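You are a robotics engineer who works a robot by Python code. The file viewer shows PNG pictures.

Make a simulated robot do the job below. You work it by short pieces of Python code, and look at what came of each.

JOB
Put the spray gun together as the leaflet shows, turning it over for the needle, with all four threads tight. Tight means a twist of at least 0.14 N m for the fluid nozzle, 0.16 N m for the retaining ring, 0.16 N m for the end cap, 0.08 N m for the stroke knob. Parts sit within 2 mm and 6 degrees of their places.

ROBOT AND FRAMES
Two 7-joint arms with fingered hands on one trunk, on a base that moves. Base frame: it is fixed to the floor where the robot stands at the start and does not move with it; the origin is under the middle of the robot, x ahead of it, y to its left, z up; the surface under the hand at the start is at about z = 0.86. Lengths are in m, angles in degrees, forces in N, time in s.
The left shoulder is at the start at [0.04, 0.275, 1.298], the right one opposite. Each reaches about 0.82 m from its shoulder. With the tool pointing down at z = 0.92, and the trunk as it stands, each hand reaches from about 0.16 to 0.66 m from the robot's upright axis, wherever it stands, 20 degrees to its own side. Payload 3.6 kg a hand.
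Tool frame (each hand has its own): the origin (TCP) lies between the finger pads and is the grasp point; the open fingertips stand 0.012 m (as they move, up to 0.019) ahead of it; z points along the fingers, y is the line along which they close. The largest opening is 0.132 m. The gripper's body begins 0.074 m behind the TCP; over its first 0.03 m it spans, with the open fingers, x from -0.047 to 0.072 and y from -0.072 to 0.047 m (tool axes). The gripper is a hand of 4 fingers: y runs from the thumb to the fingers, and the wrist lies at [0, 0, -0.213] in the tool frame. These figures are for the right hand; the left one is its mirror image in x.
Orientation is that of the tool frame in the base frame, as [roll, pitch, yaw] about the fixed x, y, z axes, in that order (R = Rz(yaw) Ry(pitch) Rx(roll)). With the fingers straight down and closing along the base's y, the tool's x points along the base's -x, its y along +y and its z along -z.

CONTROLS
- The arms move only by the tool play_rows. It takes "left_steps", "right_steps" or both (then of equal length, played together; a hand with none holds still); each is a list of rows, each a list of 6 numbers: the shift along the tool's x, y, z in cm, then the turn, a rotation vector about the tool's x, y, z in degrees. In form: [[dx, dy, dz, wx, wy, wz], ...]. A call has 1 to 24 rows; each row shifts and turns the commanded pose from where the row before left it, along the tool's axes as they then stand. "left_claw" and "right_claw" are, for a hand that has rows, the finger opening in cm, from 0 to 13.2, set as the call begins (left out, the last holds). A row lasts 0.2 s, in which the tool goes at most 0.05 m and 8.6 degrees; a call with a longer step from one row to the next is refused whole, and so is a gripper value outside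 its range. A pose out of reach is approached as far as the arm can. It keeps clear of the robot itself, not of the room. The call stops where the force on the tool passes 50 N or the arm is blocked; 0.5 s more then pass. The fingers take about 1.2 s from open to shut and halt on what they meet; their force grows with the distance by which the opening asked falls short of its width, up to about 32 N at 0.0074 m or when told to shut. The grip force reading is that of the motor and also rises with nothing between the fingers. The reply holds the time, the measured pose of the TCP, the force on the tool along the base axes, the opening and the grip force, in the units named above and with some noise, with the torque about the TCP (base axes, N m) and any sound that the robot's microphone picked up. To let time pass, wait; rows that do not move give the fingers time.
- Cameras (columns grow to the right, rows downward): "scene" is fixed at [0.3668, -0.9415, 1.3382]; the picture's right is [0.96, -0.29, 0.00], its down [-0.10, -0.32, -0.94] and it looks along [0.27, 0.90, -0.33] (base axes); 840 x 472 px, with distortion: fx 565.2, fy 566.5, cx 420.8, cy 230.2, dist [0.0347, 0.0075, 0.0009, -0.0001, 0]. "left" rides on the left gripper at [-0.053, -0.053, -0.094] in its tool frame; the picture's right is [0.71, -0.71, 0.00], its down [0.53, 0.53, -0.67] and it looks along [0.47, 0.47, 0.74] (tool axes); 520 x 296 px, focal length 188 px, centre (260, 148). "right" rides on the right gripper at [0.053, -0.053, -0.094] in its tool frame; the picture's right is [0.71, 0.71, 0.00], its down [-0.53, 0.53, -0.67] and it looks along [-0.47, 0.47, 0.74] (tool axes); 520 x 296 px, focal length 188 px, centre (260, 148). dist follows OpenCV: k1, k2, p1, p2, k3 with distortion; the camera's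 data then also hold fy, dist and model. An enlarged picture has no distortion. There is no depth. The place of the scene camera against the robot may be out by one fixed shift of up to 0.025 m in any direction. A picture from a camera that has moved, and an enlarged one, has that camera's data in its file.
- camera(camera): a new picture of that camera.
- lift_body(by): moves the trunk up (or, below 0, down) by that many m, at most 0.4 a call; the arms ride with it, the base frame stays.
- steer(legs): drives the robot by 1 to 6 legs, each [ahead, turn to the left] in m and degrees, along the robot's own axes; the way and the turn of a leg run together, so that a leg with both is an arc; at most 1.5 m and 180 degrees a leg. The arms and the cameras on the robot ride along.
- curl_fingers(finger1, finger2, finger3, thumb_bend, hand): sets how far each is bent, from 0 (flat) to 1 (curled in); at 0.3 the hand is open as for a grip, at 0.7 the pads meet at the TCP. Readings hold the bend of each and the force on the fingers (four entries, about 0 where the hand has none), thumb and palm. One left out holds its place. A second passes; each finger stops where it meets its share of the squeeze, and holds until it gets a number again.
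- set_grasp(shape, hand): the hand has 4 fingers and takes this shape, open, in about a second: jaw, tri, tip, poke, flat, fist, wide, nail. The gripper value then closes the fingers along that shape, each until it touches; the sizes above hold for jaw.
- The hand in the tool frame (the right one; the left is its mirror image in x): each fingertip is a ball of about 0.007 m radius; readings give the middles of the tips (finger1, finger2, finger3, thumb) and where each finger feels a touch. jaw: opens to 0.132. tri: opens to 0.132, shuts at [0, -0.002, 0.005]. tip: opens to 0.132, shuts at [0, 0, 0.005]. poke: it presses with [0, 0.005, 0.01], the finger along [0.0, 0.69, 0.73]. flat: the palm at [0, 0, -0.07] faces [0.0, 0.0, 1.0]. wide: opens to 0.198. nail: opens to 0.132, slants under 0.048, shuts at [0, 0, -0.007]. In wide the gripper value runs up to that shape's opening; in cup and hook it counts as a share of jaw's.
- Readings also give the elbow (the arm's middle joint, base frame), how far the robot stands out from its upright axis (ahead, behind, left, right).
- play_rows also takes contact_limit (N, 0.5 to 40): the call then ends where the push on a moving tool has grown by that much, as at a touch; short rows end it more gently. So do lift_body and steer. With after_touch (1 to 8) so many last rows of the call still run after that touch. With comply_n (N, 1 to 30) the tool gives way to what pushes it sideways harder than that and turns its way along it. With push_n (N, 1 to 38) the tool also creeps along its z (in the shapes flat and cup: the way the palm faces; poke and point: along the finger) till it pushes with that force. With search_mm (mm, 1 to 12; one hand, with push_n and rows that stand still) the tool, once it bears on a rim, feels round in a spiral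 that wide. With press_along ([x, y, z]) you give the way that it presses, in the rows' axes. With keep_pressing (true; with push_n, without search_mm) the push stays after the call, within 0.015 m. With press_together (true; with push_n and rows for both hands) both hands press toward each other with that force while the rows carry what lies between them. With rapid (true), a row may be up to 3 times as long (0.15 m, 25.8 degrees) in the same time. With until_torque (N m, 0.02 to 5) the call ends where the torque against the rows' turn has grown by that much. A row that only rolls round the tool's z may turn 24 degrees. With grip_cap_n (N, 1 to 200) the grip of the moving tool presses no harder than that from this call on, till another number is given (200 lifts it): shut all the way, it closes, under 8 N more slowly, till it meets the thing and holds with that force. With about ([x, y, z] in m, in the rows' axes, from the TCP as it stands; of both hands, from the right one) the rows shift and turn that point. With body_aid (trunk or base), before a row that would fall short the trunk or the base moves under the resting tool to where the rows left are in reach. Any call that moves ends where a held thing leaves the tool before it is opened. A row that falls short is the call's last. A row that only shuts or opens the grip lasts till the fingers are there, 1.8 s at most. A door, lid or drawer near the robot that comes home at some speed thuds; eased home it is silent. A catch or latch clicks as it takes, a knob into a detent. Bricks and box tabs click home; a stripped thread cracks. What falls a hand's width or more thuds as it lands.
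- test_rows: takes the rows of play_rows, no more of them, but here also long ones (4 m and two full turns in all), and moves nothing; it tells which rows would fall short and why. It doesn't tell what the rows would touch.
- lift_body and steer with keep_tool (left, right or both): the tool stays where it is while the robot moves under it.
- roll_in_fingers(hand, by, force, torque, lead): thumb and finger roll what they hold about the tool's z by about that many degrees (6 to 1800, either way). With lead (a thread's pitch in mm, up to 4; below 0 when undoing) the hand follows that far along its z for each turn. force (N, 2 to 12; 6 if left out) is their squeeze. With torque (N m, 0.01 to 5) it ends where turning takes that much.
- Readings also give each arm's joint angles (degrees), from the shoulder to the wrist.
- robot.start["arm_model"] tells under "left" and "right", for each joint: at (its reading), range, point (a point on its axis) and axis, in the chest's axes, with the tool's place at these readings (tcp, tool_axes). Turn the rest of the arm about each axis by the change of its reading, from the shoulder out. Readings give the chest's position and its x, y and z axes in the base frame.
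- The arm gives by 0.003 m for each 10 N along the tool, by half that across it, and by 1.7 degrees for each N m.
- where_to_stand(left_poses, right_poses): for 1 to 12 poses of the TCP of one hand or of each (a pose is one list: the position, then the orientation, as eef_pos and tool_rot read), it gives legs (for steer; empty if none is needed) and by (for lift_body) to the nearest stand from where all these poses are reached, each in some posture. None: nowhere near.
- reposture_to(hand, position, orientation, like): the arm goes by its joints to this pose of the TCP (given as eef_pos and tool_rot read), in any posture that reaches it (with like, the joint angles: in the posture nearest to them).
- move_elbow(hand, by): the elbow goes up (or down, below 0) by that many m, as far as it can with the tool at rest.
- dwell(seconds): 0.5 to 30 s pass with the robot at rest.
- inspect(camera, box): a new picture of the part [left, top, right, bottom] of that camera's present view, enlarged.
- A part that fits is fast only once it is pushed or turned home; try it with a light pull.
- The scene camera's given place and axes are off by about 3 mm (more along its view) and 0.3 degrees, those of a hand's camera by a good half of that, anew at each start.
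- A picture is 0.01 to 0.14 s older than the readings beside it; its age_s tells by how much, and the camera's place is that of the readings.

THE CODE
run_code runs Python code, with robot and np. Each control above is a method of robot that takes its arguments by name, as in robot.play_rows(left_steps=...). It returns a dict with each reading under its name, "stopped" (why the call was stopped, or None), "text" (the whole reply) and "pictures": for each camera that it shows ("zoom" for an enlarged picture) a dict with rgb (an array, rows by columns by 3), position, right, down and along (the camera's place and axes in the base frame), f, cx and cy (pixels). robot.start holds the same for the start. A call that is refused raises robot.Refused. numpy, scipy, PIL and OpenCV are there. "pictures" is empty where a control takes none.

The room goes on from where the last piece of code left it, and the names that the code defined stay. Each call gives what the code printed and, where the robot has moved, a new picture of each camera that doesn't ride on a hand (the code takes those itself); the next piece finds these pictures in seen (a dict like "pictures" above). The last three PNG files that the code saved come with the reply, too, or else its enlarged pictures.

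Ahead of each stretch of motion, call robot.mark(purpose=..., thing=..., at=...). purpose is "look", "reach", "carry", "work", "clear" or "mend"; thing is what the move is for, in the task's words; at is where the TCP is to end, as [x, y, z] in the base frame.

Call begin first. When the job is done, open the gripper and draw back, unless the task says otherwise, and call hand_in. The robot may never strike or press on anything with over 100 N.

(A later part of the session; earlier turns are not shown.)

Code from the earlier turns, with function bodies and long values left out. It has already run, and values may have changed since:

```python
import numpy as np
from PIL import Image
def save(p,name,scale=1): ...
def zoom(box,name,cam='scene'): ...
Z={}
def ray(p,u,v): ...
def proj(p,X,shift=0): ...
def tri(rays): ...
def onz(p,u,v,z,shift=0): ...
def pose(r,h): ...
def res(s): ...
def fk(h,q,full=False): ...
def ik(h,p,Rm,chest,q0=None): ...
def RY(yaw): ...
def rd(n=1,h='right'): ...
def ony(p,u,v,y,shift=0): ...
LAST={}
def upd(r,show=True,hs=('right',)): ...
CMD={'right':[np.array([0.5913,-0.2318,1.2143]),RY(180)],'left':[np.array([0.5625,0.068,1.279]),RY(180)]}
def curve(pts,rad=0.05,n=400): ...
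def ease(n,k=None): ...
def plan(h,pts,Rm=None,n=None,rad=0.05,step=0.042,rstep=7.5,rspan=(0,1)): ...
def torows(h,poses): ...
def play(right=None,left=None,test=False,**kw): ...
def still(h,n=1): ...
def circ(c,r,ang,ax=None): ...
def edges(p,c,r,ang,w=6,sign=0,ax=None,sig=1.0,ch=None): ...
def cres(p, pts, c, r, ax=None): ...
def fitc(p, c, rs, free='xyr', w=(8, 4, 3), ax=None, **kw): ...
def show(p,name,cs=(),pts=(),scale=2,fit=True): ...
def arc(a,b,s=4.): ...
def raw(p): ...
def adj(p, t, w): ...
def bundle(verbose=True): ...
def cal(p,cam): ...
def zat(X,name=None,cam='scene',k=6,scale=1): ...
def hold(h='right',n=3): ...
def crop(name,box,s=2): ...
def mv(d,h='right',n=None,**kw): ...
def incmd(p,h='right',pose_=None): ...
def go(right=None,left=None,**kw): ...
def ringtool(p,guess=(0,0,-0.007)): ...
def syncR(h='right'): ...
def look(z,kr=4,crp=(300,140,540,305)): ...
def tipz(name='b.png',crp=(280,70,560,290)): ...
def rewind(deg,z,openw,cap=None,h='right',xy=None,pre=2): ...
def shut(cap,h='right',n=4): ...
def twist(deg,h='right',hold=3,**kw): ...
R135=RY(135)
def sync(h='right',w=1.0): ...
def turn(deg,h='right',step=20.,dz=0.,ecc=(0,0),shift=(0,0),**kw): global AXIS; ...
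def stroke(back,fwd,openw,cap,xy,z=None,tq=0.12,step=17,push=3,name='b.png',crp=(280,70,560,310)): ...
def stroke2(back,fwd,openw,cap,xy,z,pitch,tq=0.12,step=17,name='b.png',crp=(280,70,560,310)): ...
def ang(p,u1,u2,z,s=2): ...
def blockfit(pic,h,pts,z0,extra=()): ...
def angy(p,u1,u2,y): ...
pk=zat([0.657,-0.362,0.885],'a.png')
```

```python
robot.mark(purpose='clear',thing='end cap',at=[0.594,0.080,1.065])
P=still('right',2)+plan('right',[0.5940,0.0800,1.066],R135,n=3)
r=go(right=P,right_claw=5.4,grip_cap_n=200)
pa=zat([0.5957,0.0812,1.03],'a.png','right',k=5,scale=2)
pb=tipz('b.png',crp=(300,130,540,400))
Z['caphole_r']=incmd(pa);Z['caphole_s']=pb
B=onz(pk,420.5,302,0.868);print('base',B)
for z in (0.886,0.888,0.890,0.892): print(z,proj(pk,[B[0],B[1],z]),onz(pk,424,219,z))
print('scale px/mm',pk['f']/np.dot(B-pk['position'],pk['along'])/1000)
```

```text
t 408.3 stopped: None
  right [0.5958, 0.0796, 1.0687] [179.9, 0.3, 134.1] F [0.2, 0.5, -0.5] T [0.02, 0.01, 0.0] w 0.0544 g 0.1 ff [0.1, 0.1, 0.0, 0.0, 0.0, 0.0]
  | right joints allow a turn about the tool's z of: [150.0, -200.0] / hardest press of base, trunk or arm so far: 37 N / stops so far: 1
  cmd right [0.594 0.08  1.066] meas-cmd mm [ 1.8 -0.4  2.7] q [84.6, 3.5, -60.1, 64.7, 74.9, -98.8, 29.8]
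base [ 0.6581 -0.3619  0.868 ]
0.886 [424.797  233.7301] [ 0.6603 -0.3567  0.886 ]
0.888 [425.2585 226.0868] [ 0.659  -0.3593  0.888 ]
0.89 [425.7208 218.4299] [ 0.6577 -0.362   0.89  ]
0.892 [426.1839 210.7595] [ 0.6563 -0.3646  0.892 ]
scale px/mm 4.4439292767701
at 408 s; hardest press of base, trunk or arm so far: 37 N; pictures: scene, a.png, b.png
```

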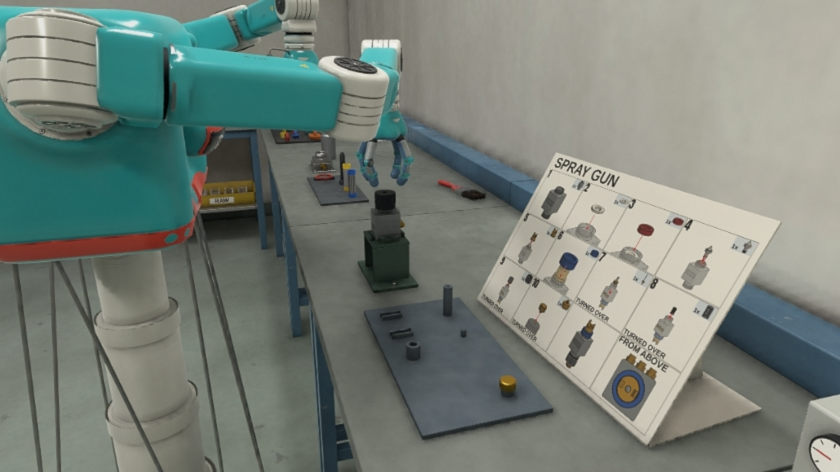

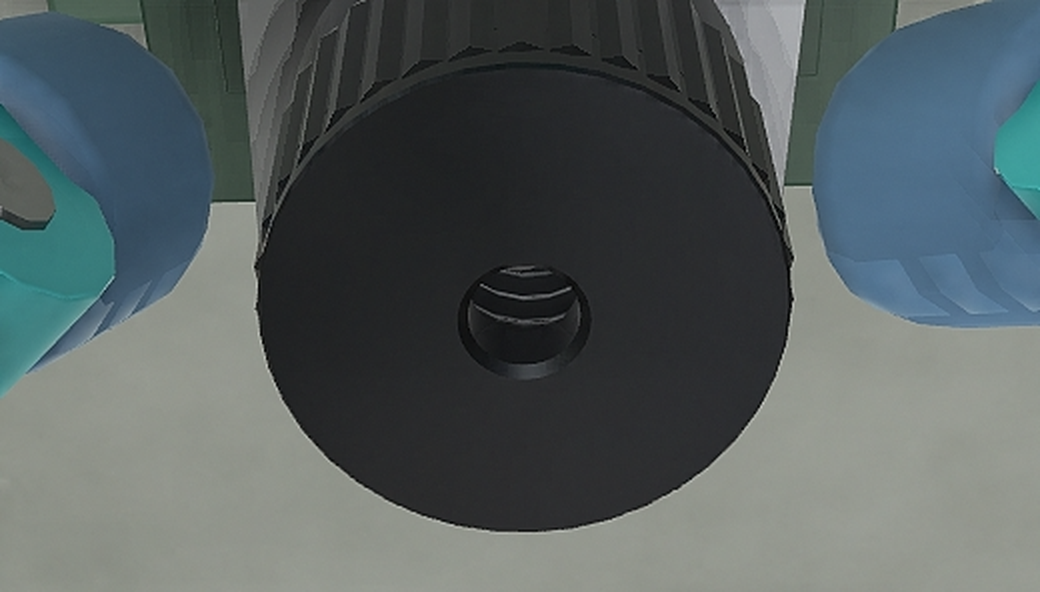

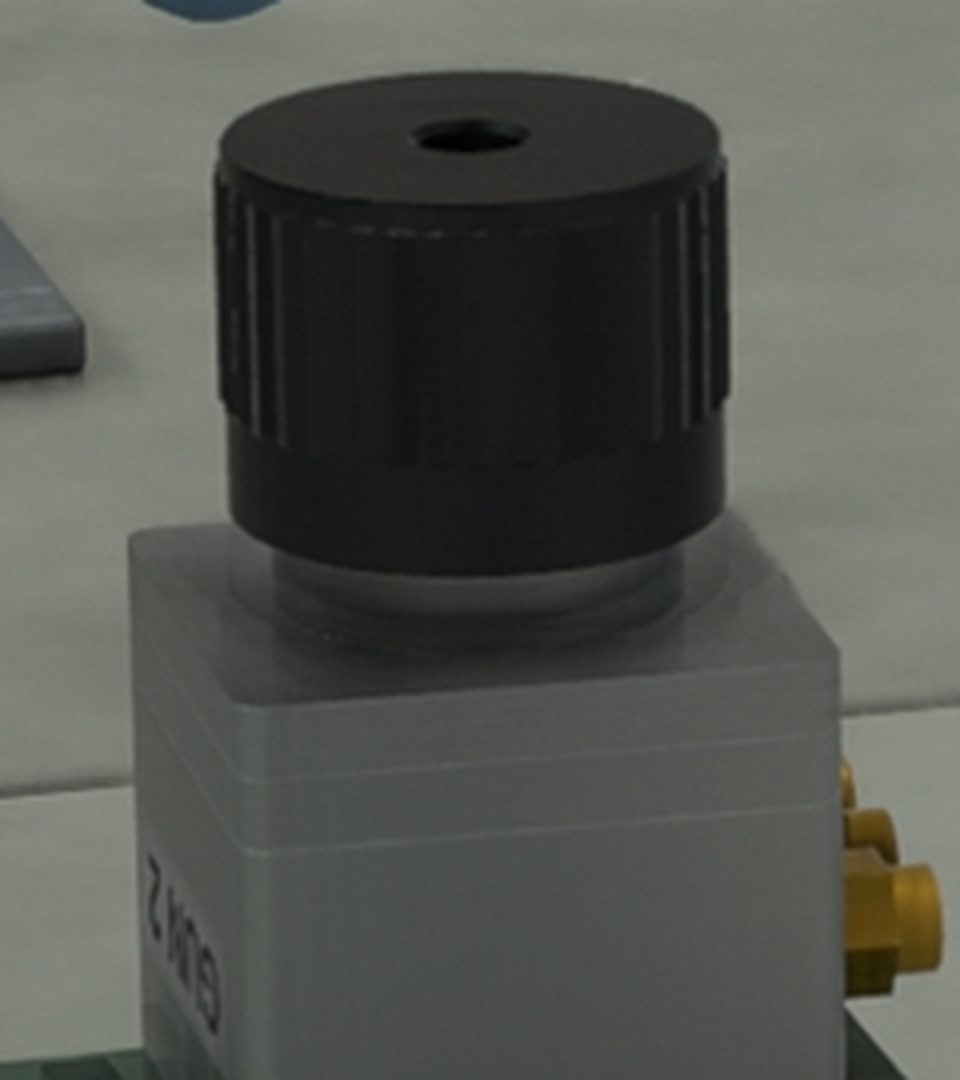

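```python
sync()
CMD['right'][1]=pose(LAST,'right')[1]
robot.mark(purpose='reach',thing='stroke knob',at=[0.6577,-0.362,0.891])
P=plan('right',[[0.605,-0.01,1.07],[0.655,-0.34,0.985],[0.6577,-0.362,0.93]],R135,rad=0.04)
print(len(P))
r=go(right=P,right_claw=4.4)
pa=zat([0.6577,-0.362,0.888],'a.png','right',k=4,scale=2)
pb=zat([0.6577,-0.362,0.888],'b.png')
```

```text
15
t 411.8 stopped: None
  right [0.6583, -0.3614, 0.9295] [-179.6, 0.1, 135.3] F [0.0, 0.4, 0.7] T [0.0, 0.03, 0.03] w 0.0435 g 0.1 ff [0.0, 0.0, 0.0, 0.0, 0.0, 0.0]
  | right joints allow a turn about the tool's z of: [190.0, -160.0] / hardest press of base, trunk or arm so far: 37 N / stops so far: 1
  cmd right [ 0.6577 -0.362   0.93  ] meas-cmd mm [ 0.6  0.6 -0.5] q [52.3, 54.9, -56.8, 79.5, 74.5, -82.7, -13.3]
at 412 s; hardest press of base, trunk or arm so far: 37 N; pictures: scene, a.png, b.png
```

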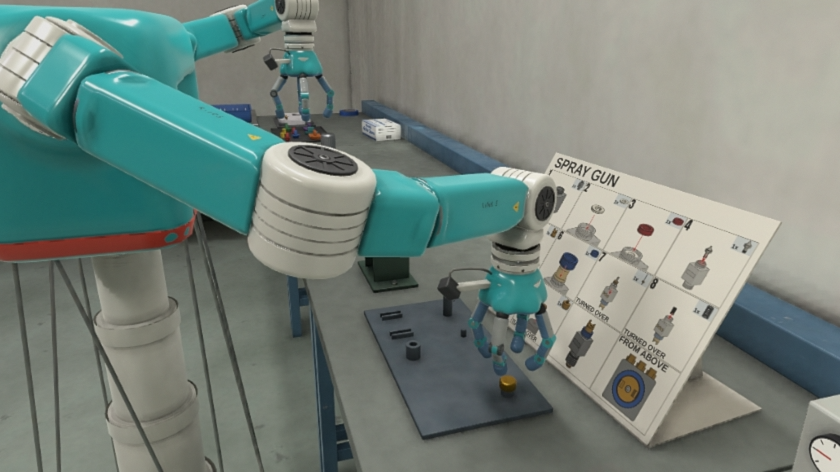

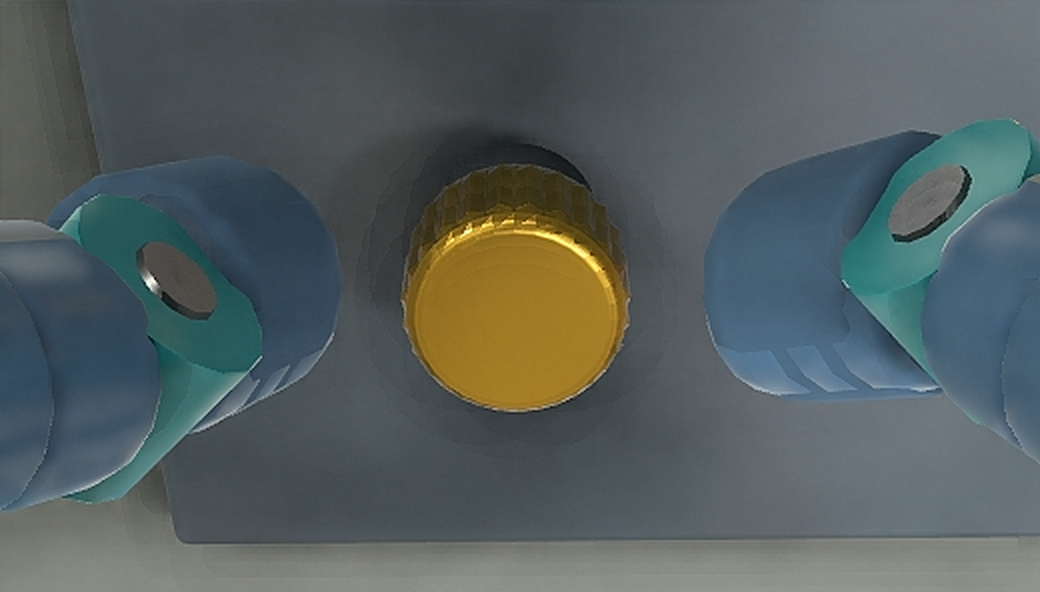

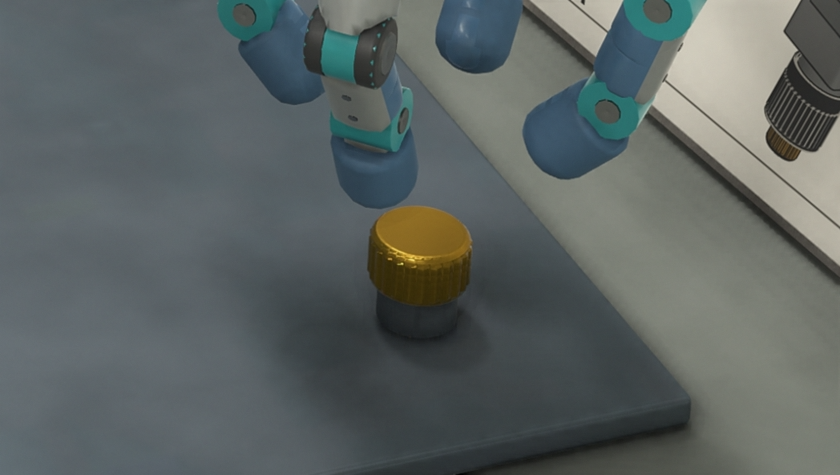

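```python
q=incmd(pa)
X,e=tri([ray(q,516.5/2,323/2),ray(pb,421,231.5)]);print(X,e)
for z in (0.889,0.890,0.891,0.892): print(z,onz(q,516.5/2,323/2,z),onz(pb,421,231.5,z))
print('dia',(631-402)/2/q['f']*np.dot(X-q['position'],q['along']),(472-368)/pb['f']*np.dot(X-pb['position'],pb['along']))
d=(X-pb['position']);d[2]=0;d/=np.linalg.norm(d)
for dz in (0,-0.011,-0.012,-0.013,-0.014): print(dz,proj(pb,X-d*0.011+[0,0,dz]))
```

```text
[ 0.6577 -0.3625  0.8903] [np.float64(0.00015015933889980375), np.float64(0.00015015933889971937)]
0.889 [ 0.6585 -0.3625  0.889 ] [ 0.6583 -0.3609  0.889 ]
0.89 [ 0.658  -0.3625  0.89  ] [ 0.6577 -0.3622  0.89  ]
0.891 [ 0.6574 -0.3625  0.891 ] [ 0.657  -0.3635  0.891 ]
0.892 [ 0.6568 -0.3625  0.892 ] [ 0.6563 -0.3649  0.892 ]
dia 0.022814739679544317 0.023156067188476143
0 [420.0242 259.7985]
-0.011 [417.4662 302.2077]
-0.012 [417.2349 306.0425]
-0.013 [417.0038 309.8738]
-0.014 [416.7729 313.7017]
at 412 s; hardest press of base, trunk or arm so far: 37 N; pictures: none, as the robot has not moved
```

```python
P=plan('right',[0.6578,-0.3622,0.8905],R135)
r=go(right=P)
r=shut(10,n=4)
print(r['right_fingertips'])
pa=zat([0.6577,-0.362,0.888],'a.png','right',k=4,scale=2)
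pb=zat([0.6577,-0.362,0.888],'b.png')
```

```text
t 412.5 stopped: None
  right [0.6585, -0.362, 0.8882] [-179.6, 0.0, 135.3] F [-0.2, 1.0, -1.2] T [0.01, -0.04, 0.0] w 0.0435 g 0.0 ff [0.1, 0.0, 0.0, 0.0, 0.0, 0.0]
  | right joints allow a turn about the tool's z of: [250.0, -160.0] / hardest press of base, trunk or arm so far: 37 N / stops so far: 1
  cmd right [ 0.6578 -0.3622  0.8905] meas-cmd mm [ 0.7  0.2 -2.3] q [49.9, 51.7, -58.0, 75.0, 72.1, -78.7, -15.1]
t 414.2 stopped: None
  right [0.6585, -0.3622, 0.8885] [-179.6, 0.1, 135.3] F [-0.3, 0.2, -0.2] T [0.01, -0.03, 0.02] w 0.0179 g 7.1 ff [6.8, 6.2, 7.0, 0.0, 6.7, 0.0]
  | right joints allow a turn about the tool's z of: [250.0, -160.0] / hardest press of base, trunk or arm so far: 37 N / stops so far: 1
  cmd right [ 0.6578 -0.3622  0.8905] meas-cmd mm [ 0.7  0.  -2. ] q [49.9, 51.7, -58.0, 75.0, 72.1, -78.7, -15.1]
  mean [0.04, 0.15, 0.16] touch [[0.0107, -0.0007, 0.0056], [-0.0006, 0.0109, 0.0042], [-0.0124, -0.0001, 0.0049], [-0.0008, -0.0104, 0.0049]]
[[0.0142, 0.0006, 0.0044], [-0.0002, 0.0146, 0.0054], [-0.0166, 0.0002, 0.0046], [-0.0002, -0.0147, 0.0051]]
at 414 s; hardest press of base, trunk or arm so far: 37 N; pictures: scene, a.png, b.png
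```

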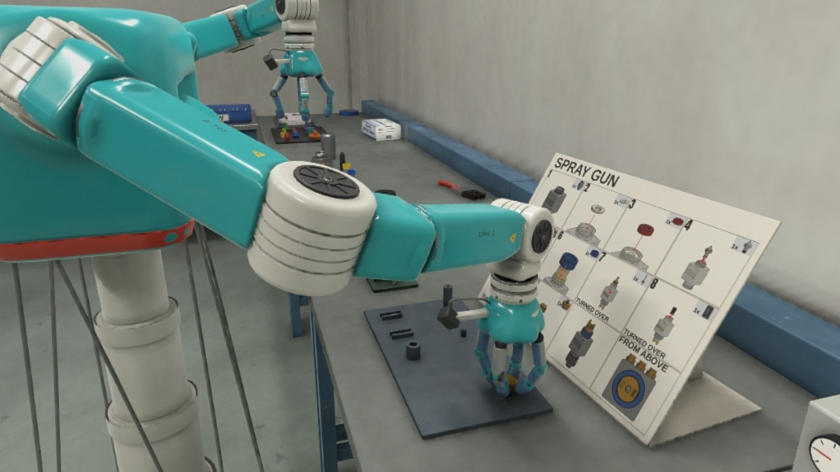

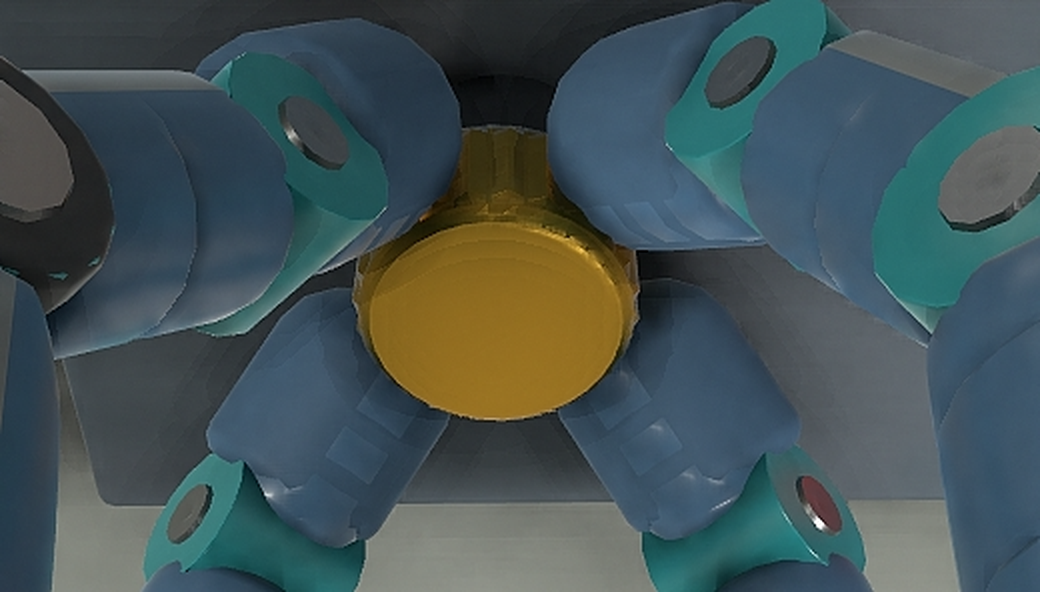

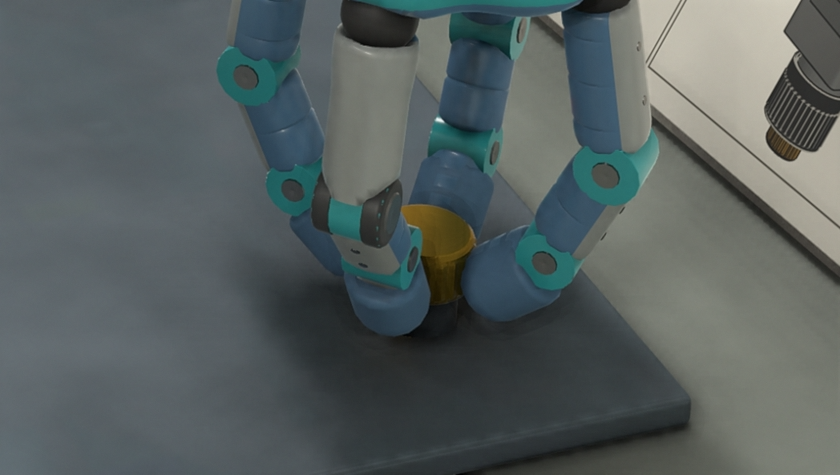

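```python
robot.mark(purpose='carry',thing='stroke knob',at=[0.5955,0.0812,1.05])
R314=RY(314)
P=plan('right',[[0.6578,-0.3622,0.95],[0.603,0.0,1.085],[0.5958,0.0810,1.064]],R314,rad=0.035,step=0.036,rstep=11.5,rspan=(0.1,1))
print(len(P));print(np.round([np.r_[p[0],np.degrees(np.arctan2(p[1][1,0],p[1][0,0]))%360] for p in P],3))
r=go(right=P)
print(r.get('right_touch'))
pa=zat([0.5957,0.0812,1.046],'a.png','right',k=4,scale=2)
pb=tipz('b.png',crp=(320,50,520,220))
```

```text
21
[[  0.658  -0.362   0.896 135.   ]
 [  0.658  -0.362   0.911 135.   ]
 [  0.657  -0.36    0.933 135.   ]
 [  0.655  -0.342   0.956 142.391]
 [  0.651  -0.316   0.967 153.493]
 [  0.647  -0.289   0.977 164.595]
 [  0.643  -0.262   0.987 175.698]
 [  0.639  -0.235   0.998 186.8  ]
 [  0.634  -0.208   1.008 197.902]
 [  0.63   -0.18    1.018 209.004]
 [  0.626  -0.153   1.028 220.107]
 [  0.622  -0.126   1.038 231.209]
 [  0.618  -0.099   1.048 242.311]
 [  0.614  -0.072   1.058 253.413]
 [  0.61   -0.045   1.068 264.516]
 [  0.606  -0.017   1.077 275.618]
 [  0.602   0.011   1.08  286.72 ]
 [  0.599   0.04    1.075 297.822]
 [  0.598   0.062   1.069 306.387]
 [  0.596   0.075   1.065 311.78 ]
 [  0.596   0.081   1.064 314.   ]]
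Traceback (most recent call last):
  File "code144", line 6, in <module>
    r=go(right=P)
  File "code36", line 9, in go
    return play(right=right,left=left,**kw)
  File "code14", line 40, in play
    r=robot.play_rows(**a,**kw)
Refused: row 5 steps farther than a row can; nothing moved
at 414 s; hardest press of base, trunk or arm so far: 37 N; pictures: scene
```

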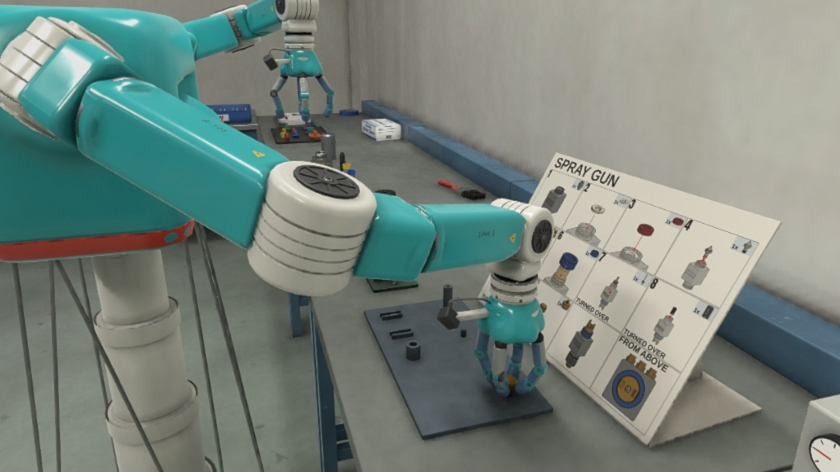

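```python
P0=plan('right',[[0.6578,-0.3622,0.95],[0.603,0.0,1.085],[0.5958,0.0810,1.064]],R135,rad=0.035,n=24)
inc=np.array([0,4]+[8.4]*20+[5,2]);ys=135+np.cumsum(inc)
P=[(p[0],RY(y)) for p,y in zip(P0,ys)]
print(np.round([np.r_[p[0],y] for p,y in zip(P,ys)][:6],3),ys[-1])
r=go(right=P)
print(r.get('right_touch'))
pa=zat([0.5957,0.0812,1.046],'a.png','right',k=4,scale=2)
pb=tipz('b.png',crp=(320,50,520,220))
```

```text
[[  0.658  -0.362   0.896 135.   ]
 [  0.658  -0.362   0.908 139.   ]
 [  0.658  -0.361   0.927 147.4  ]
 [  0.656  -0.35    0.949 155.8  ]
 [  0.653  -0.329   0.962 164.2  ]
 [  0.649  -0.306   0.971 172.6  ]] 314.00000000000006
t 419.5 stopped: None
  right [0.5945, 0.0817, 1.0639] [179.9, 0.2, -45.8] F [0.3, -0.2, -0.7] T [0.0, 0.03, -0.01] w 0.0179 g 6.6 ff [6.3, 5.9, 7.0, 0.0, 6.3, 0.1]
  | right joints allow a turn about the tool's z of: [330.0, -20.0] / hardest press of base, trunk or arm so far: 37 N / stops so far: 1
  cmd right [0.5958 0.081  1.064 ] meas-cmd mm [-1.3  0.7 -0.1] q [88.5, 5.0, -67.5, 63.7, 82.8, -93.1, -149.8]
[[0.0096, -0.0009, 0.0045], [-0.0013, 0.0111, 0.0055], [-0.0116, -0.0001, 0.0052], [-0.0007, -0.0106, 0.0049]]
at 419 s; hardest press of base, trunk or arm so far: 37 N; pictures: scene, a.png, b.png
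```

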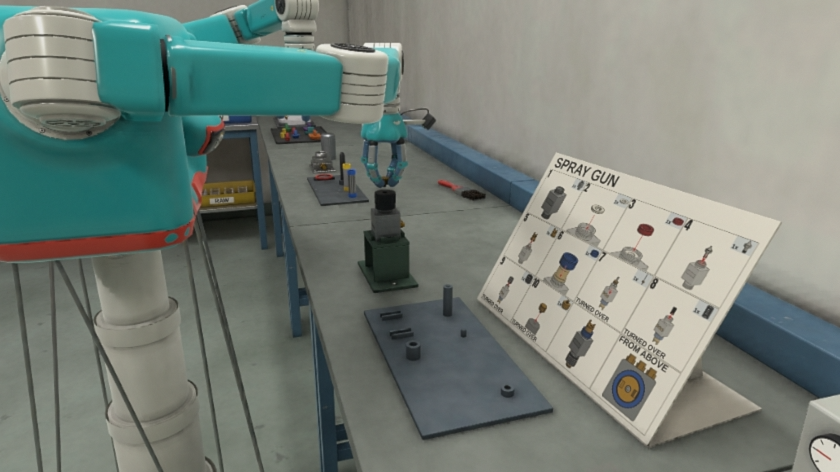

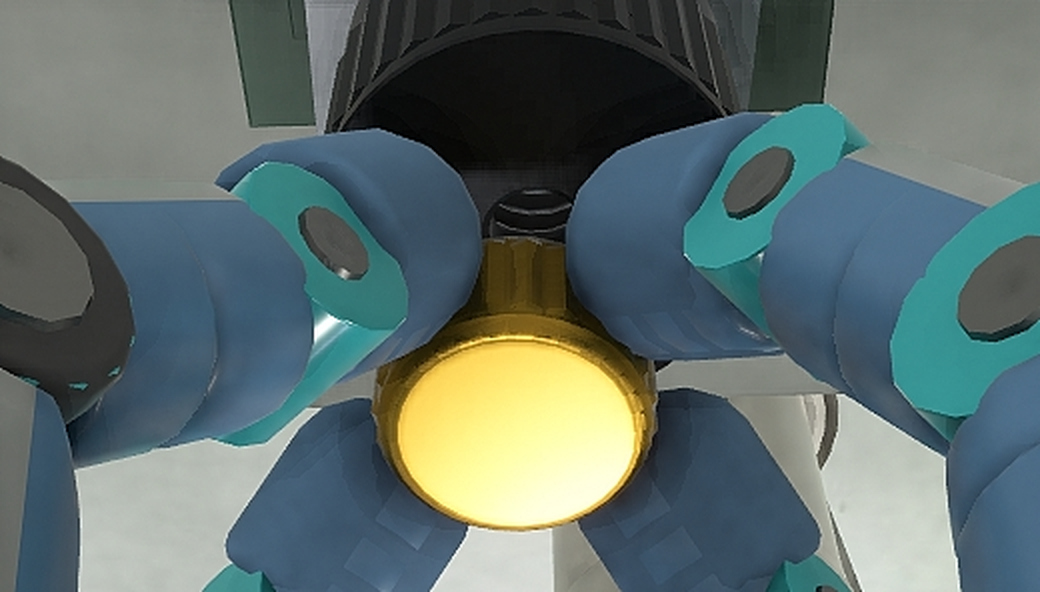

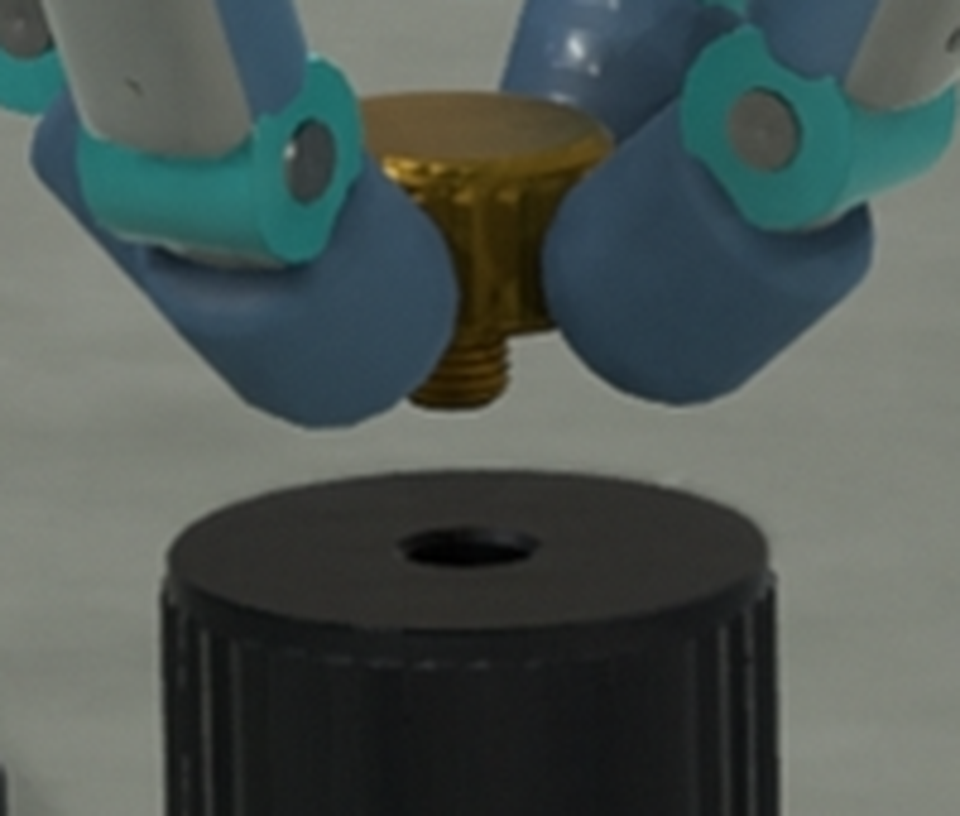

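```python
q=incmd(pa)
print('knob top',onz(q,518/2,432/2,1.0665))
c1,_=fitc(q,[0.5950,0.0812,1.0345],[(0.0200,0,arc(-45,45,3),0)],free='xy',w=(10,4,3))
print('hole',onz(q,535/2,228/2,1.0345),proj(q,c1)*2)
c3,_=fitc(q,[0.5955,0.0820,1.0665],[(0.0096,0,arc(0,360,6),0)],free='xyr',w=(6,3,2),ch=[1,1,0])
c2,_=fitc(q,[0.5955,0.0820,1.0545],[(0.0113,0,arc(-18,18,2),0)],free='x',w=(8,4,3),ch=[1,0,-1])
print(proj(q,c2+[0.0113,0,0])*2)
im=Image.open('a.png').crop((400,150,680,560)).resize((840,1230),Image.LANCZOS);im=im.point(lambda v:int(255*(v/255)**0.6));im.save('c.png')
```

```text
knob top [0.5968 0.0819 1.0665]
fit [ 595.18   80.17 1034.5 ] r [20.] med px 0.17 n 26
hole [0.5955 0.0802 1.0345] [535.4659 230.929 ]
fit [ 596.29   81.64 1066.5 ] r [9.65] med px 0.25 n 54
fit [ 595.48   82.   1054.5 ] r [11.3] med px 0.38 n 16
[513.9513 239.9035]
at 419 s; hardest press of base, trunk or arm so far: 37 N; pictures: c.png
```

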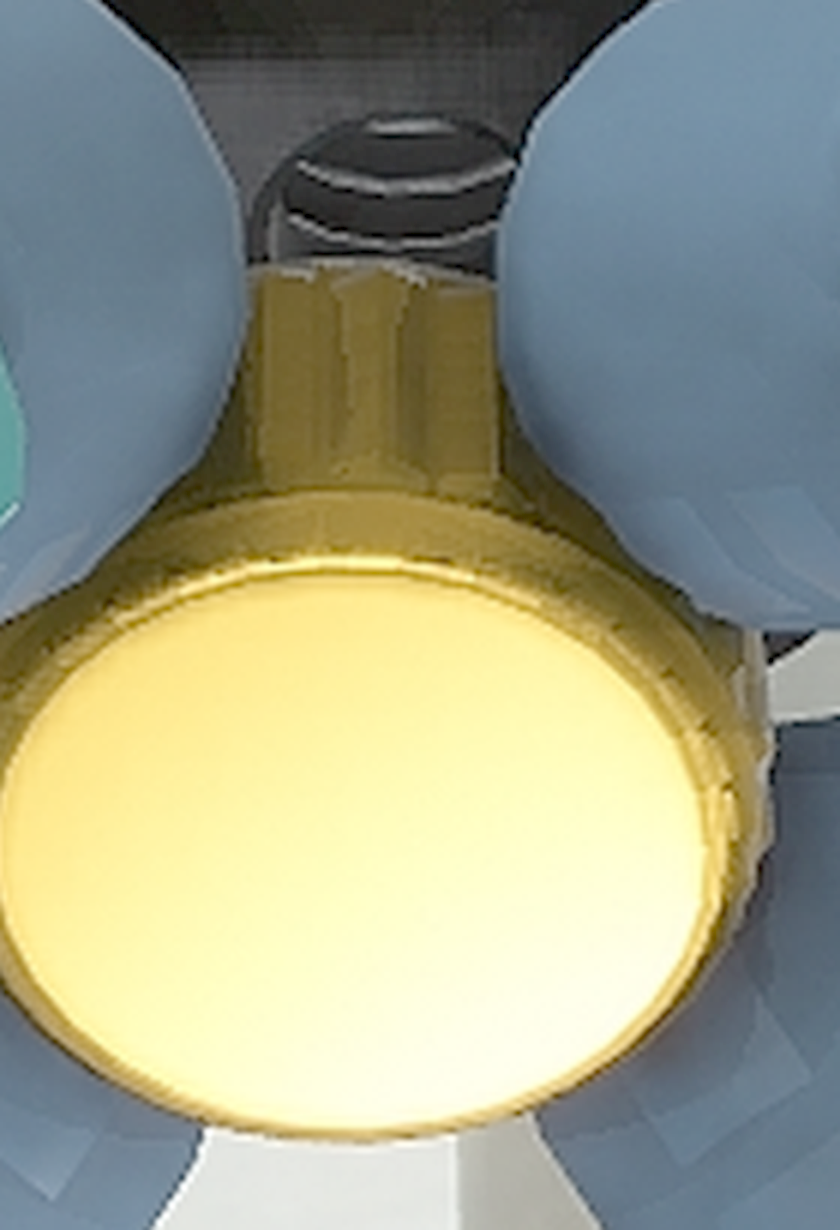

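```python
P=plan('right',[[0.5961,0.0795,1.059],[0.5961,0.0795,1.046]],R314,rad=0.003,step=0.003)
r=go(right=P,contact_limit=3)
print(r.get('right_touch'))
pa=zat([0.5957,0.0812,1.04],'a.png','right',k=4,scale=2)
pb=tipz('b.png',crp=(320,50,520,220))
```

```text
t 421.5 stopped: stopped in row 8 (right hand): the force on the tool changed by as much as was asked; the commanded pose now lies on the row's line, as far along as the tool got
  right [0.5958, 0.0799, 1.05] [-180.0, 0.2, -45.9] F [0.8, -1.2, 0.7] T [0.0, 0.01, 0.01] w 0.018 g 8.7 ff [7.7, 7.8, 8.1, 0.0, 8.0, 0.0]
  | right joints allow a turn about the tool's z of: [330.0, -20.0] / hardest press of base, trunk or arm so far: 37 N / stops so far: 1 / stopped in row 8 (right hand): the force on the tool changed by as much as was asked; the commanded pose now lies on the row's line, as far along as the tool got
  cmd right [0.5958 0.0799 1.05  ] meas-cmd mm [0. 0. 0.] q [87.1, 4.9, -68.2, 63.7, 81.8, -92.1, -149.9]
[[0.0097, -0.0012, 0.0045], [-0.0007, 0.0113, 0.005], [-0.0116, 0.0014, 0.0048], [-0.0009, -0.0111, 0.0047]]
at 422 s; hardest press of base, trunk or arm so far: 37 N; pictures: scene, a.png, b.png
```

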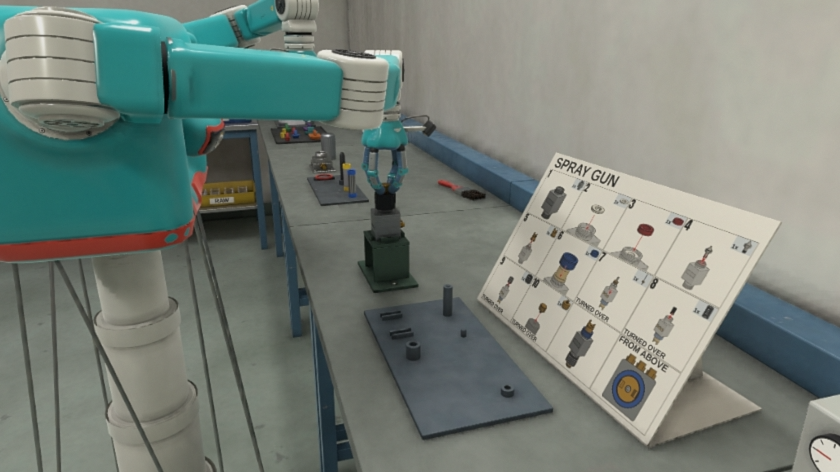

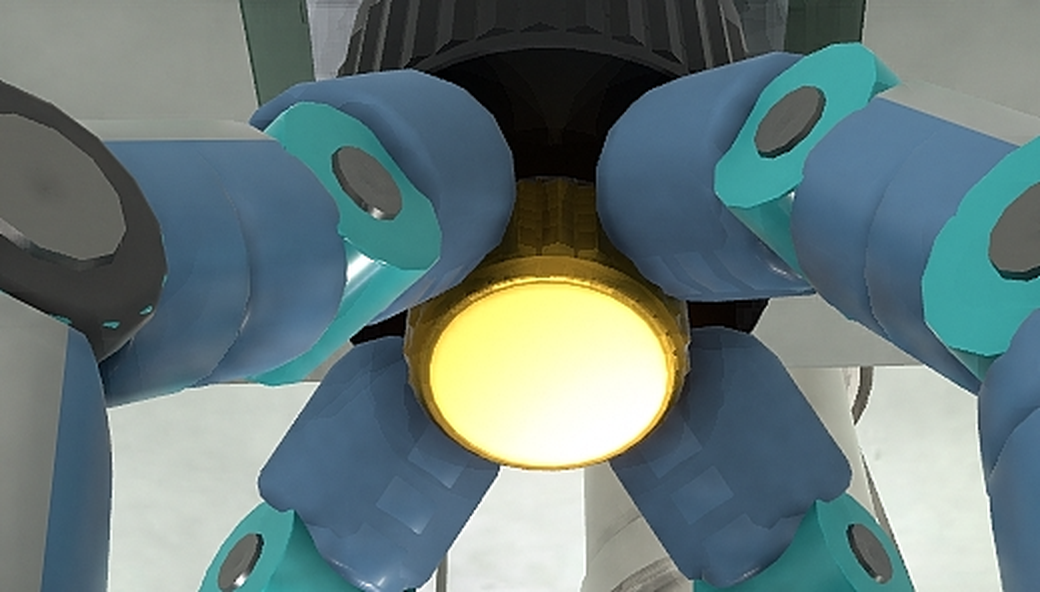

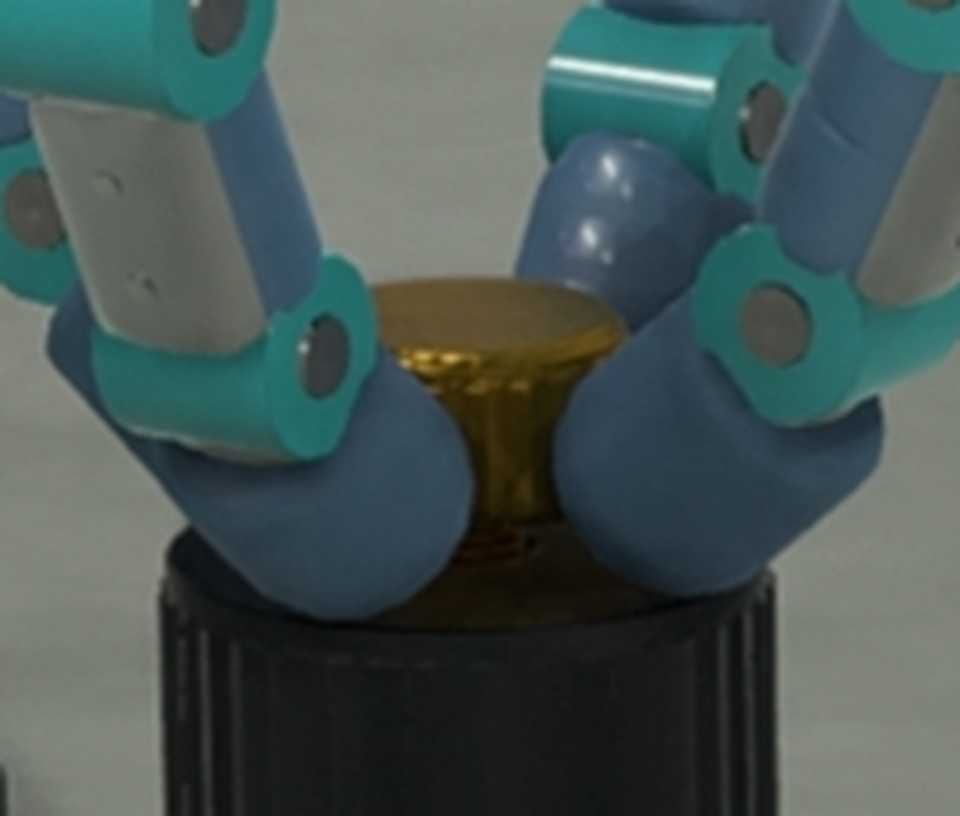

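```python
CMD['right']=[np.array([0.5961,0.0795,1.0505]),R314.copy()]
robot.mark(purpose='work',thing='stroke knob',at=[0.5955,0.080,1.049])
CK=(320,50,520,220)
r=turn(265,push_n=2,until_torque=0.09,ecc=(-0.9,0.0),step=17)
print(AXIS,r.get('right_touch'))
pb=tipz('b.png',crp=CK)
```

```text
t 425.4 stopped: None
  right [0.5959, 0.0815, 1.0492] [-179.7, 0.1, 49.2] F [2.4, 2.1, 1.6] T [0.02, -0.03, 0.01] w 0.0185 g 10.3 ff [10.3, 8.9, 9.1, 0.0, 10.1, 0.1]
  | right joints allow a turn about the tool's z of: [50.0, -280.0] / hardest press of base, trunk or arm so far: 37 N / stops so far: 1
  cmd right [0.5959 0.0815 1.0492] meas-cmd mm [0. 0. 0.] q [74.2, -4.1, -44.9, 63.0, 54.7, -107.7, 108.5]
[0.5955 0.0801] [[0.0107, 0.0001, 0.0055], [-0.0003, 0.0113, 0.0047], [-0.0121, 0.0008, 0.005], [0.0, -0.011, 0.0047]]
at 425 s; hardest press of base, trunk or arm so far: 37 N; pictures: scene, b.png
```

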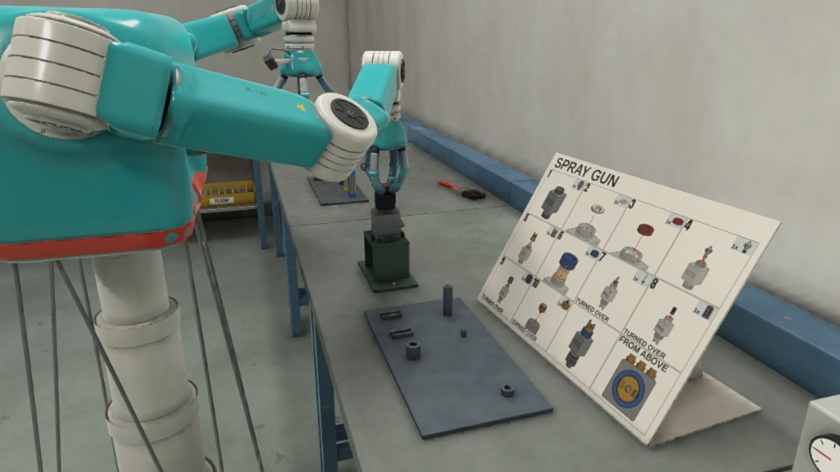

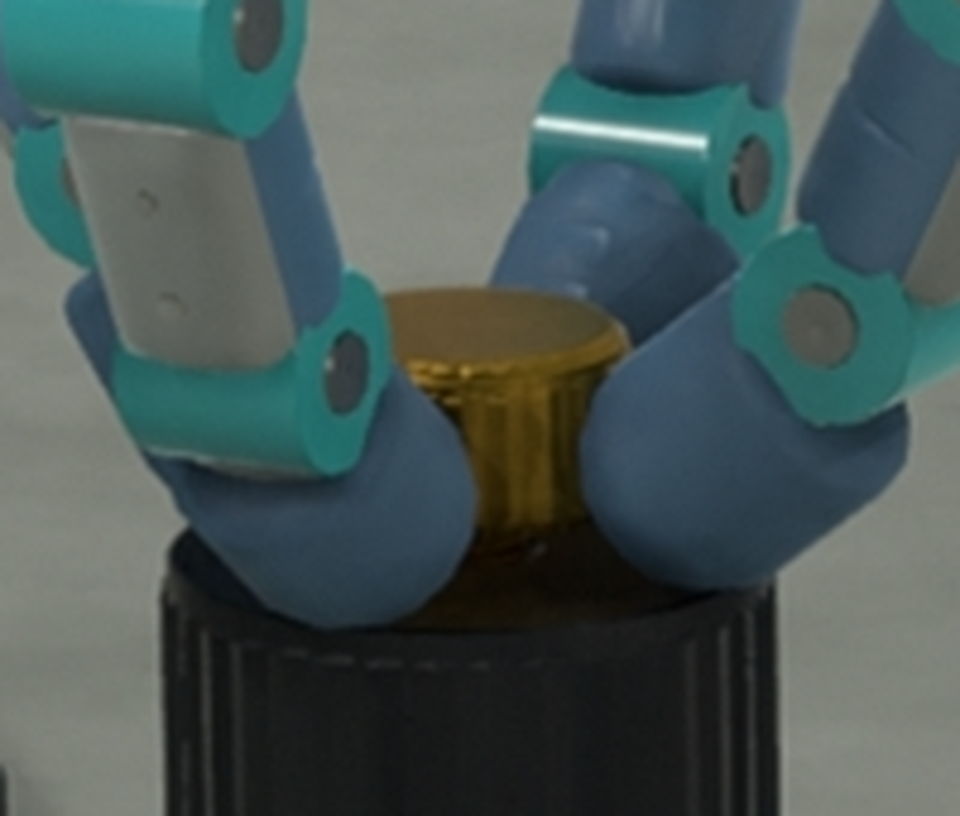

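```python
r=stroke2(265,265,3.0,10,xy=(0.5960,0.0797),z=CMD['right'][0][2]+0.0014,pitch=1.0,tq=0.08,step=18,crp=CK)
print(AXIS)
```

```text
t 429.5 stopped: None
  right [0.595, 0.0792, 1.0494] [179.7, 0.1, -45.4] F [-0.6, 0.1, -0.2] T [0.02, -0.01, -0.02] w 0.0296 g 0.0 ff [0.0, 0.0, 0.0, 0.0, 0.0, 0.0]
  | right joints allow a turn about the tool's z of: [330.0, -20.0] / hardest press of base, trunk or arm so far: 37 N / stops so far: 1
  cmd right [0.596  0.0797 1.0506] meas-cmd mm [-1.  -0.5 -1.2] q [85.5, 4.2, -65.8, 63.8, 79.0, -94.0, -150.5]
t 430.7 stopped: None
  right [0.5954, 0.0795, 1.0491] [179.8, 0.1, -45.7] F [0.5, 1.4, 0.0] T [0.03, -0.01, -0.02] w 0.0157 g 7.0 ff [5.9, 6.1, 6.5, 0.1, 8.6, 0.0]
  | right joints allow a turn about the tool's z of: [330.0, -20.0] / hardest press of base, trunk or arm so far: 37 N / stops so far: 1
  cmd right [0.596  0.0797 1.0506] meas-cmd mm [-0.6 -0.2 -1.5] q [85.4, 4.2, -65.7, 63.8, 79.0, -93.9, -150.3]
  mean [0.6, 0.6, 0.33] touch [[0.0098, 0.0006, 0.0047], [0.0001, 0.01, 0.0049], [-0.0113, -0.0003, 0.0051], [-0.0005, -0.0109, 0.0059]]
t 435.1 stopped: None
  right [0.5952, 0.08, 1.0492] [-179.9, 0.2, 49.3] F [0.9, 1.4, 0.4] T [0.0, 0.0, 0.0] w 0.0168 g 7.0 ff [5.4, 6.4, 6.1, 0.0, 7.7, 0.0]
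  | right joints allow a turn about the tool's z of: [60.0, -280.0] / hardest press of base, trunk or arm so far: 37 N / stops so far: 1
  cmd right [0.5964 0.0805 1.0499] meas-cmd mm [-1.2 -0.5 -0.7] q [77.2, -1.1, -51.1, 63.5, 62.2, -104.1, 111.2]
ecc [-0.5 -0.3] [[0.0105, 0.0003, 0.0043], [-0.0003, 0.0108, 0.0047], [-0.011, -0.0002, 0.0046], [0.0004, -0.0117, 0.0063]]
[0.5959 0.0803]
at 435 s; hardest press of base, trunk or arm so far: 37 N; pictures: scene, b.png
```

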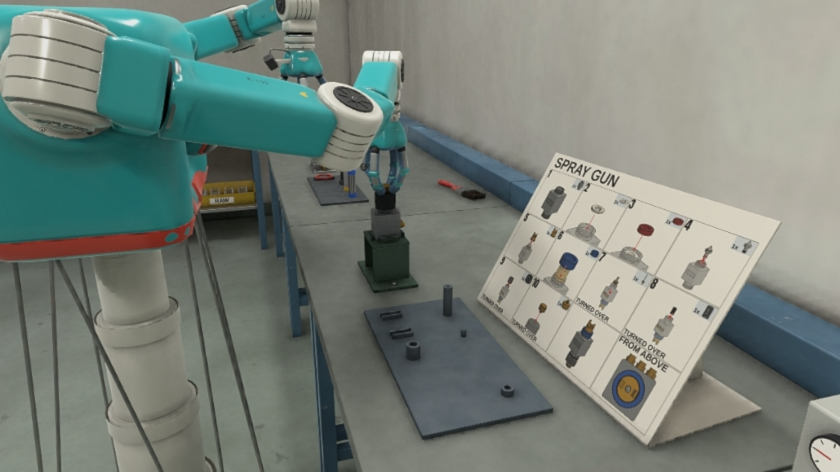

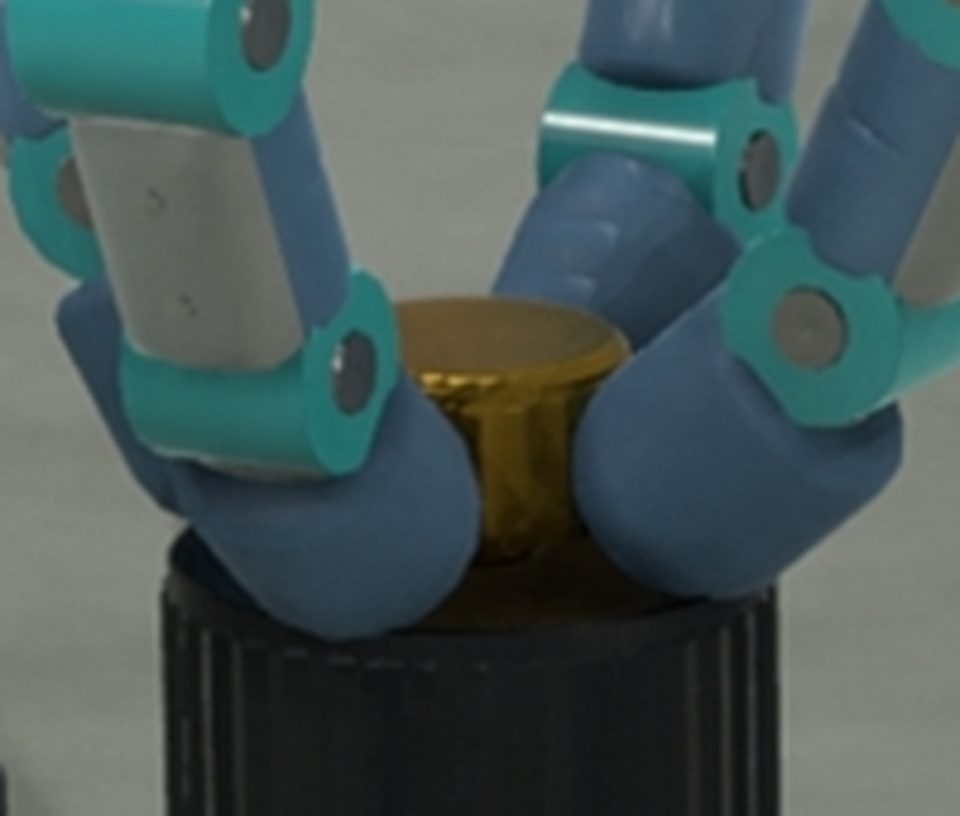

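```python
r=stroke2(265,265,3.0,10,xy=(0.5962,0.0798),z=CMD['right'][0][2]+0.0017,pitch=1.0,tq=0.08,step=18,crp=CK)
print(AXIS)
```

```text
t 439.3 stopped: None
  right [0.595, 0.0794, 1.0524] [179.8, -0.1, -45.8] F [-0.5, -0.7, -0.2] T [0.0, 0.0, -0.01] w 0.0295 g 0.1 ff [0.0, 0.0, 0.0, 0.0, 0.0, 0.0]
  | right joints allow a turn about the tool's z of: [330.0, -20.0] / hardest press of base, trunk or arm so far: 37 N / stops so far: 1
  cmd right [0.5962 0.0798 1.0516] meas-cmd mm [-1.2 -0.4  0.8] q [87.0, 5.0, -68.0, 64.3, 81.4, -92.6, -149.6]
t 441.2 stopped: None
  right [0.5947, 0.0799, 1.0509] [179.9, -0.2, -45.8] F [0.6, -0.4, 1.9] T [-0.01, -0.03, 0.02] w 0.0167 g 8.1 ff [6.6, 6.4, 7.3, 0.1, 7.7, 0.1]
  | right joints allow a turn about the tool's z of: [330.0, -20.0] / hardest press of base, trunk or arm so far: 37 N / stops so far: 1
  cmd right [0.5962 0.0798 1.0516] meas-cmd mm [-1.5  0.1 -0.7] q [87.0, 4.8, -67.9, 64.1, 81.4, -92.5, -149.6]
  mean [0.09, 0.78, 0.3] touch [[0.0103, 0.0, 0.0055], [0.0002, 0.0096, 0.0045], [-0.0113, -0.0004, 0.0062], [-0.0001, -0.0128, 0.0051]]
t 444.9 stopped: None
  right [0.5967, 0.081, 1.0502] [-179.8, 0.3, 49.4] F [-1.7, 0.0, 0.2] T [0.0, 0.05, 0.01] w 0.0168 g 9.6 ff [8.9, 7.8, 10.6, 0.1, 10.1, 0.1]
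  | right joints allow a turn about the tool's z of: [60.0, -280.0] / hardest press of base, trunk or arm so far: 37 N / stops so far: 1
  cmd right [0.5978 0.0804 1.0508] meas-cmd mm [-1.1  0.6 -0.6] q [78.4, -0.9, -51.4, 62.7, 63.7, -103.9, 110.9]
ecc [-0.3 -1.1] [[0.0096, 0.0002, 0.0051], [-0.0004, 0.0105, 0.0053], [-0.0114, -0.0005, 0.0059], [0.0002, -0.0125, 0.0054]]
[0.5968 0.0808]
at 445 s; hardest press of base, trunk or arm so far: 37 N; pictures: scene, b.png
```

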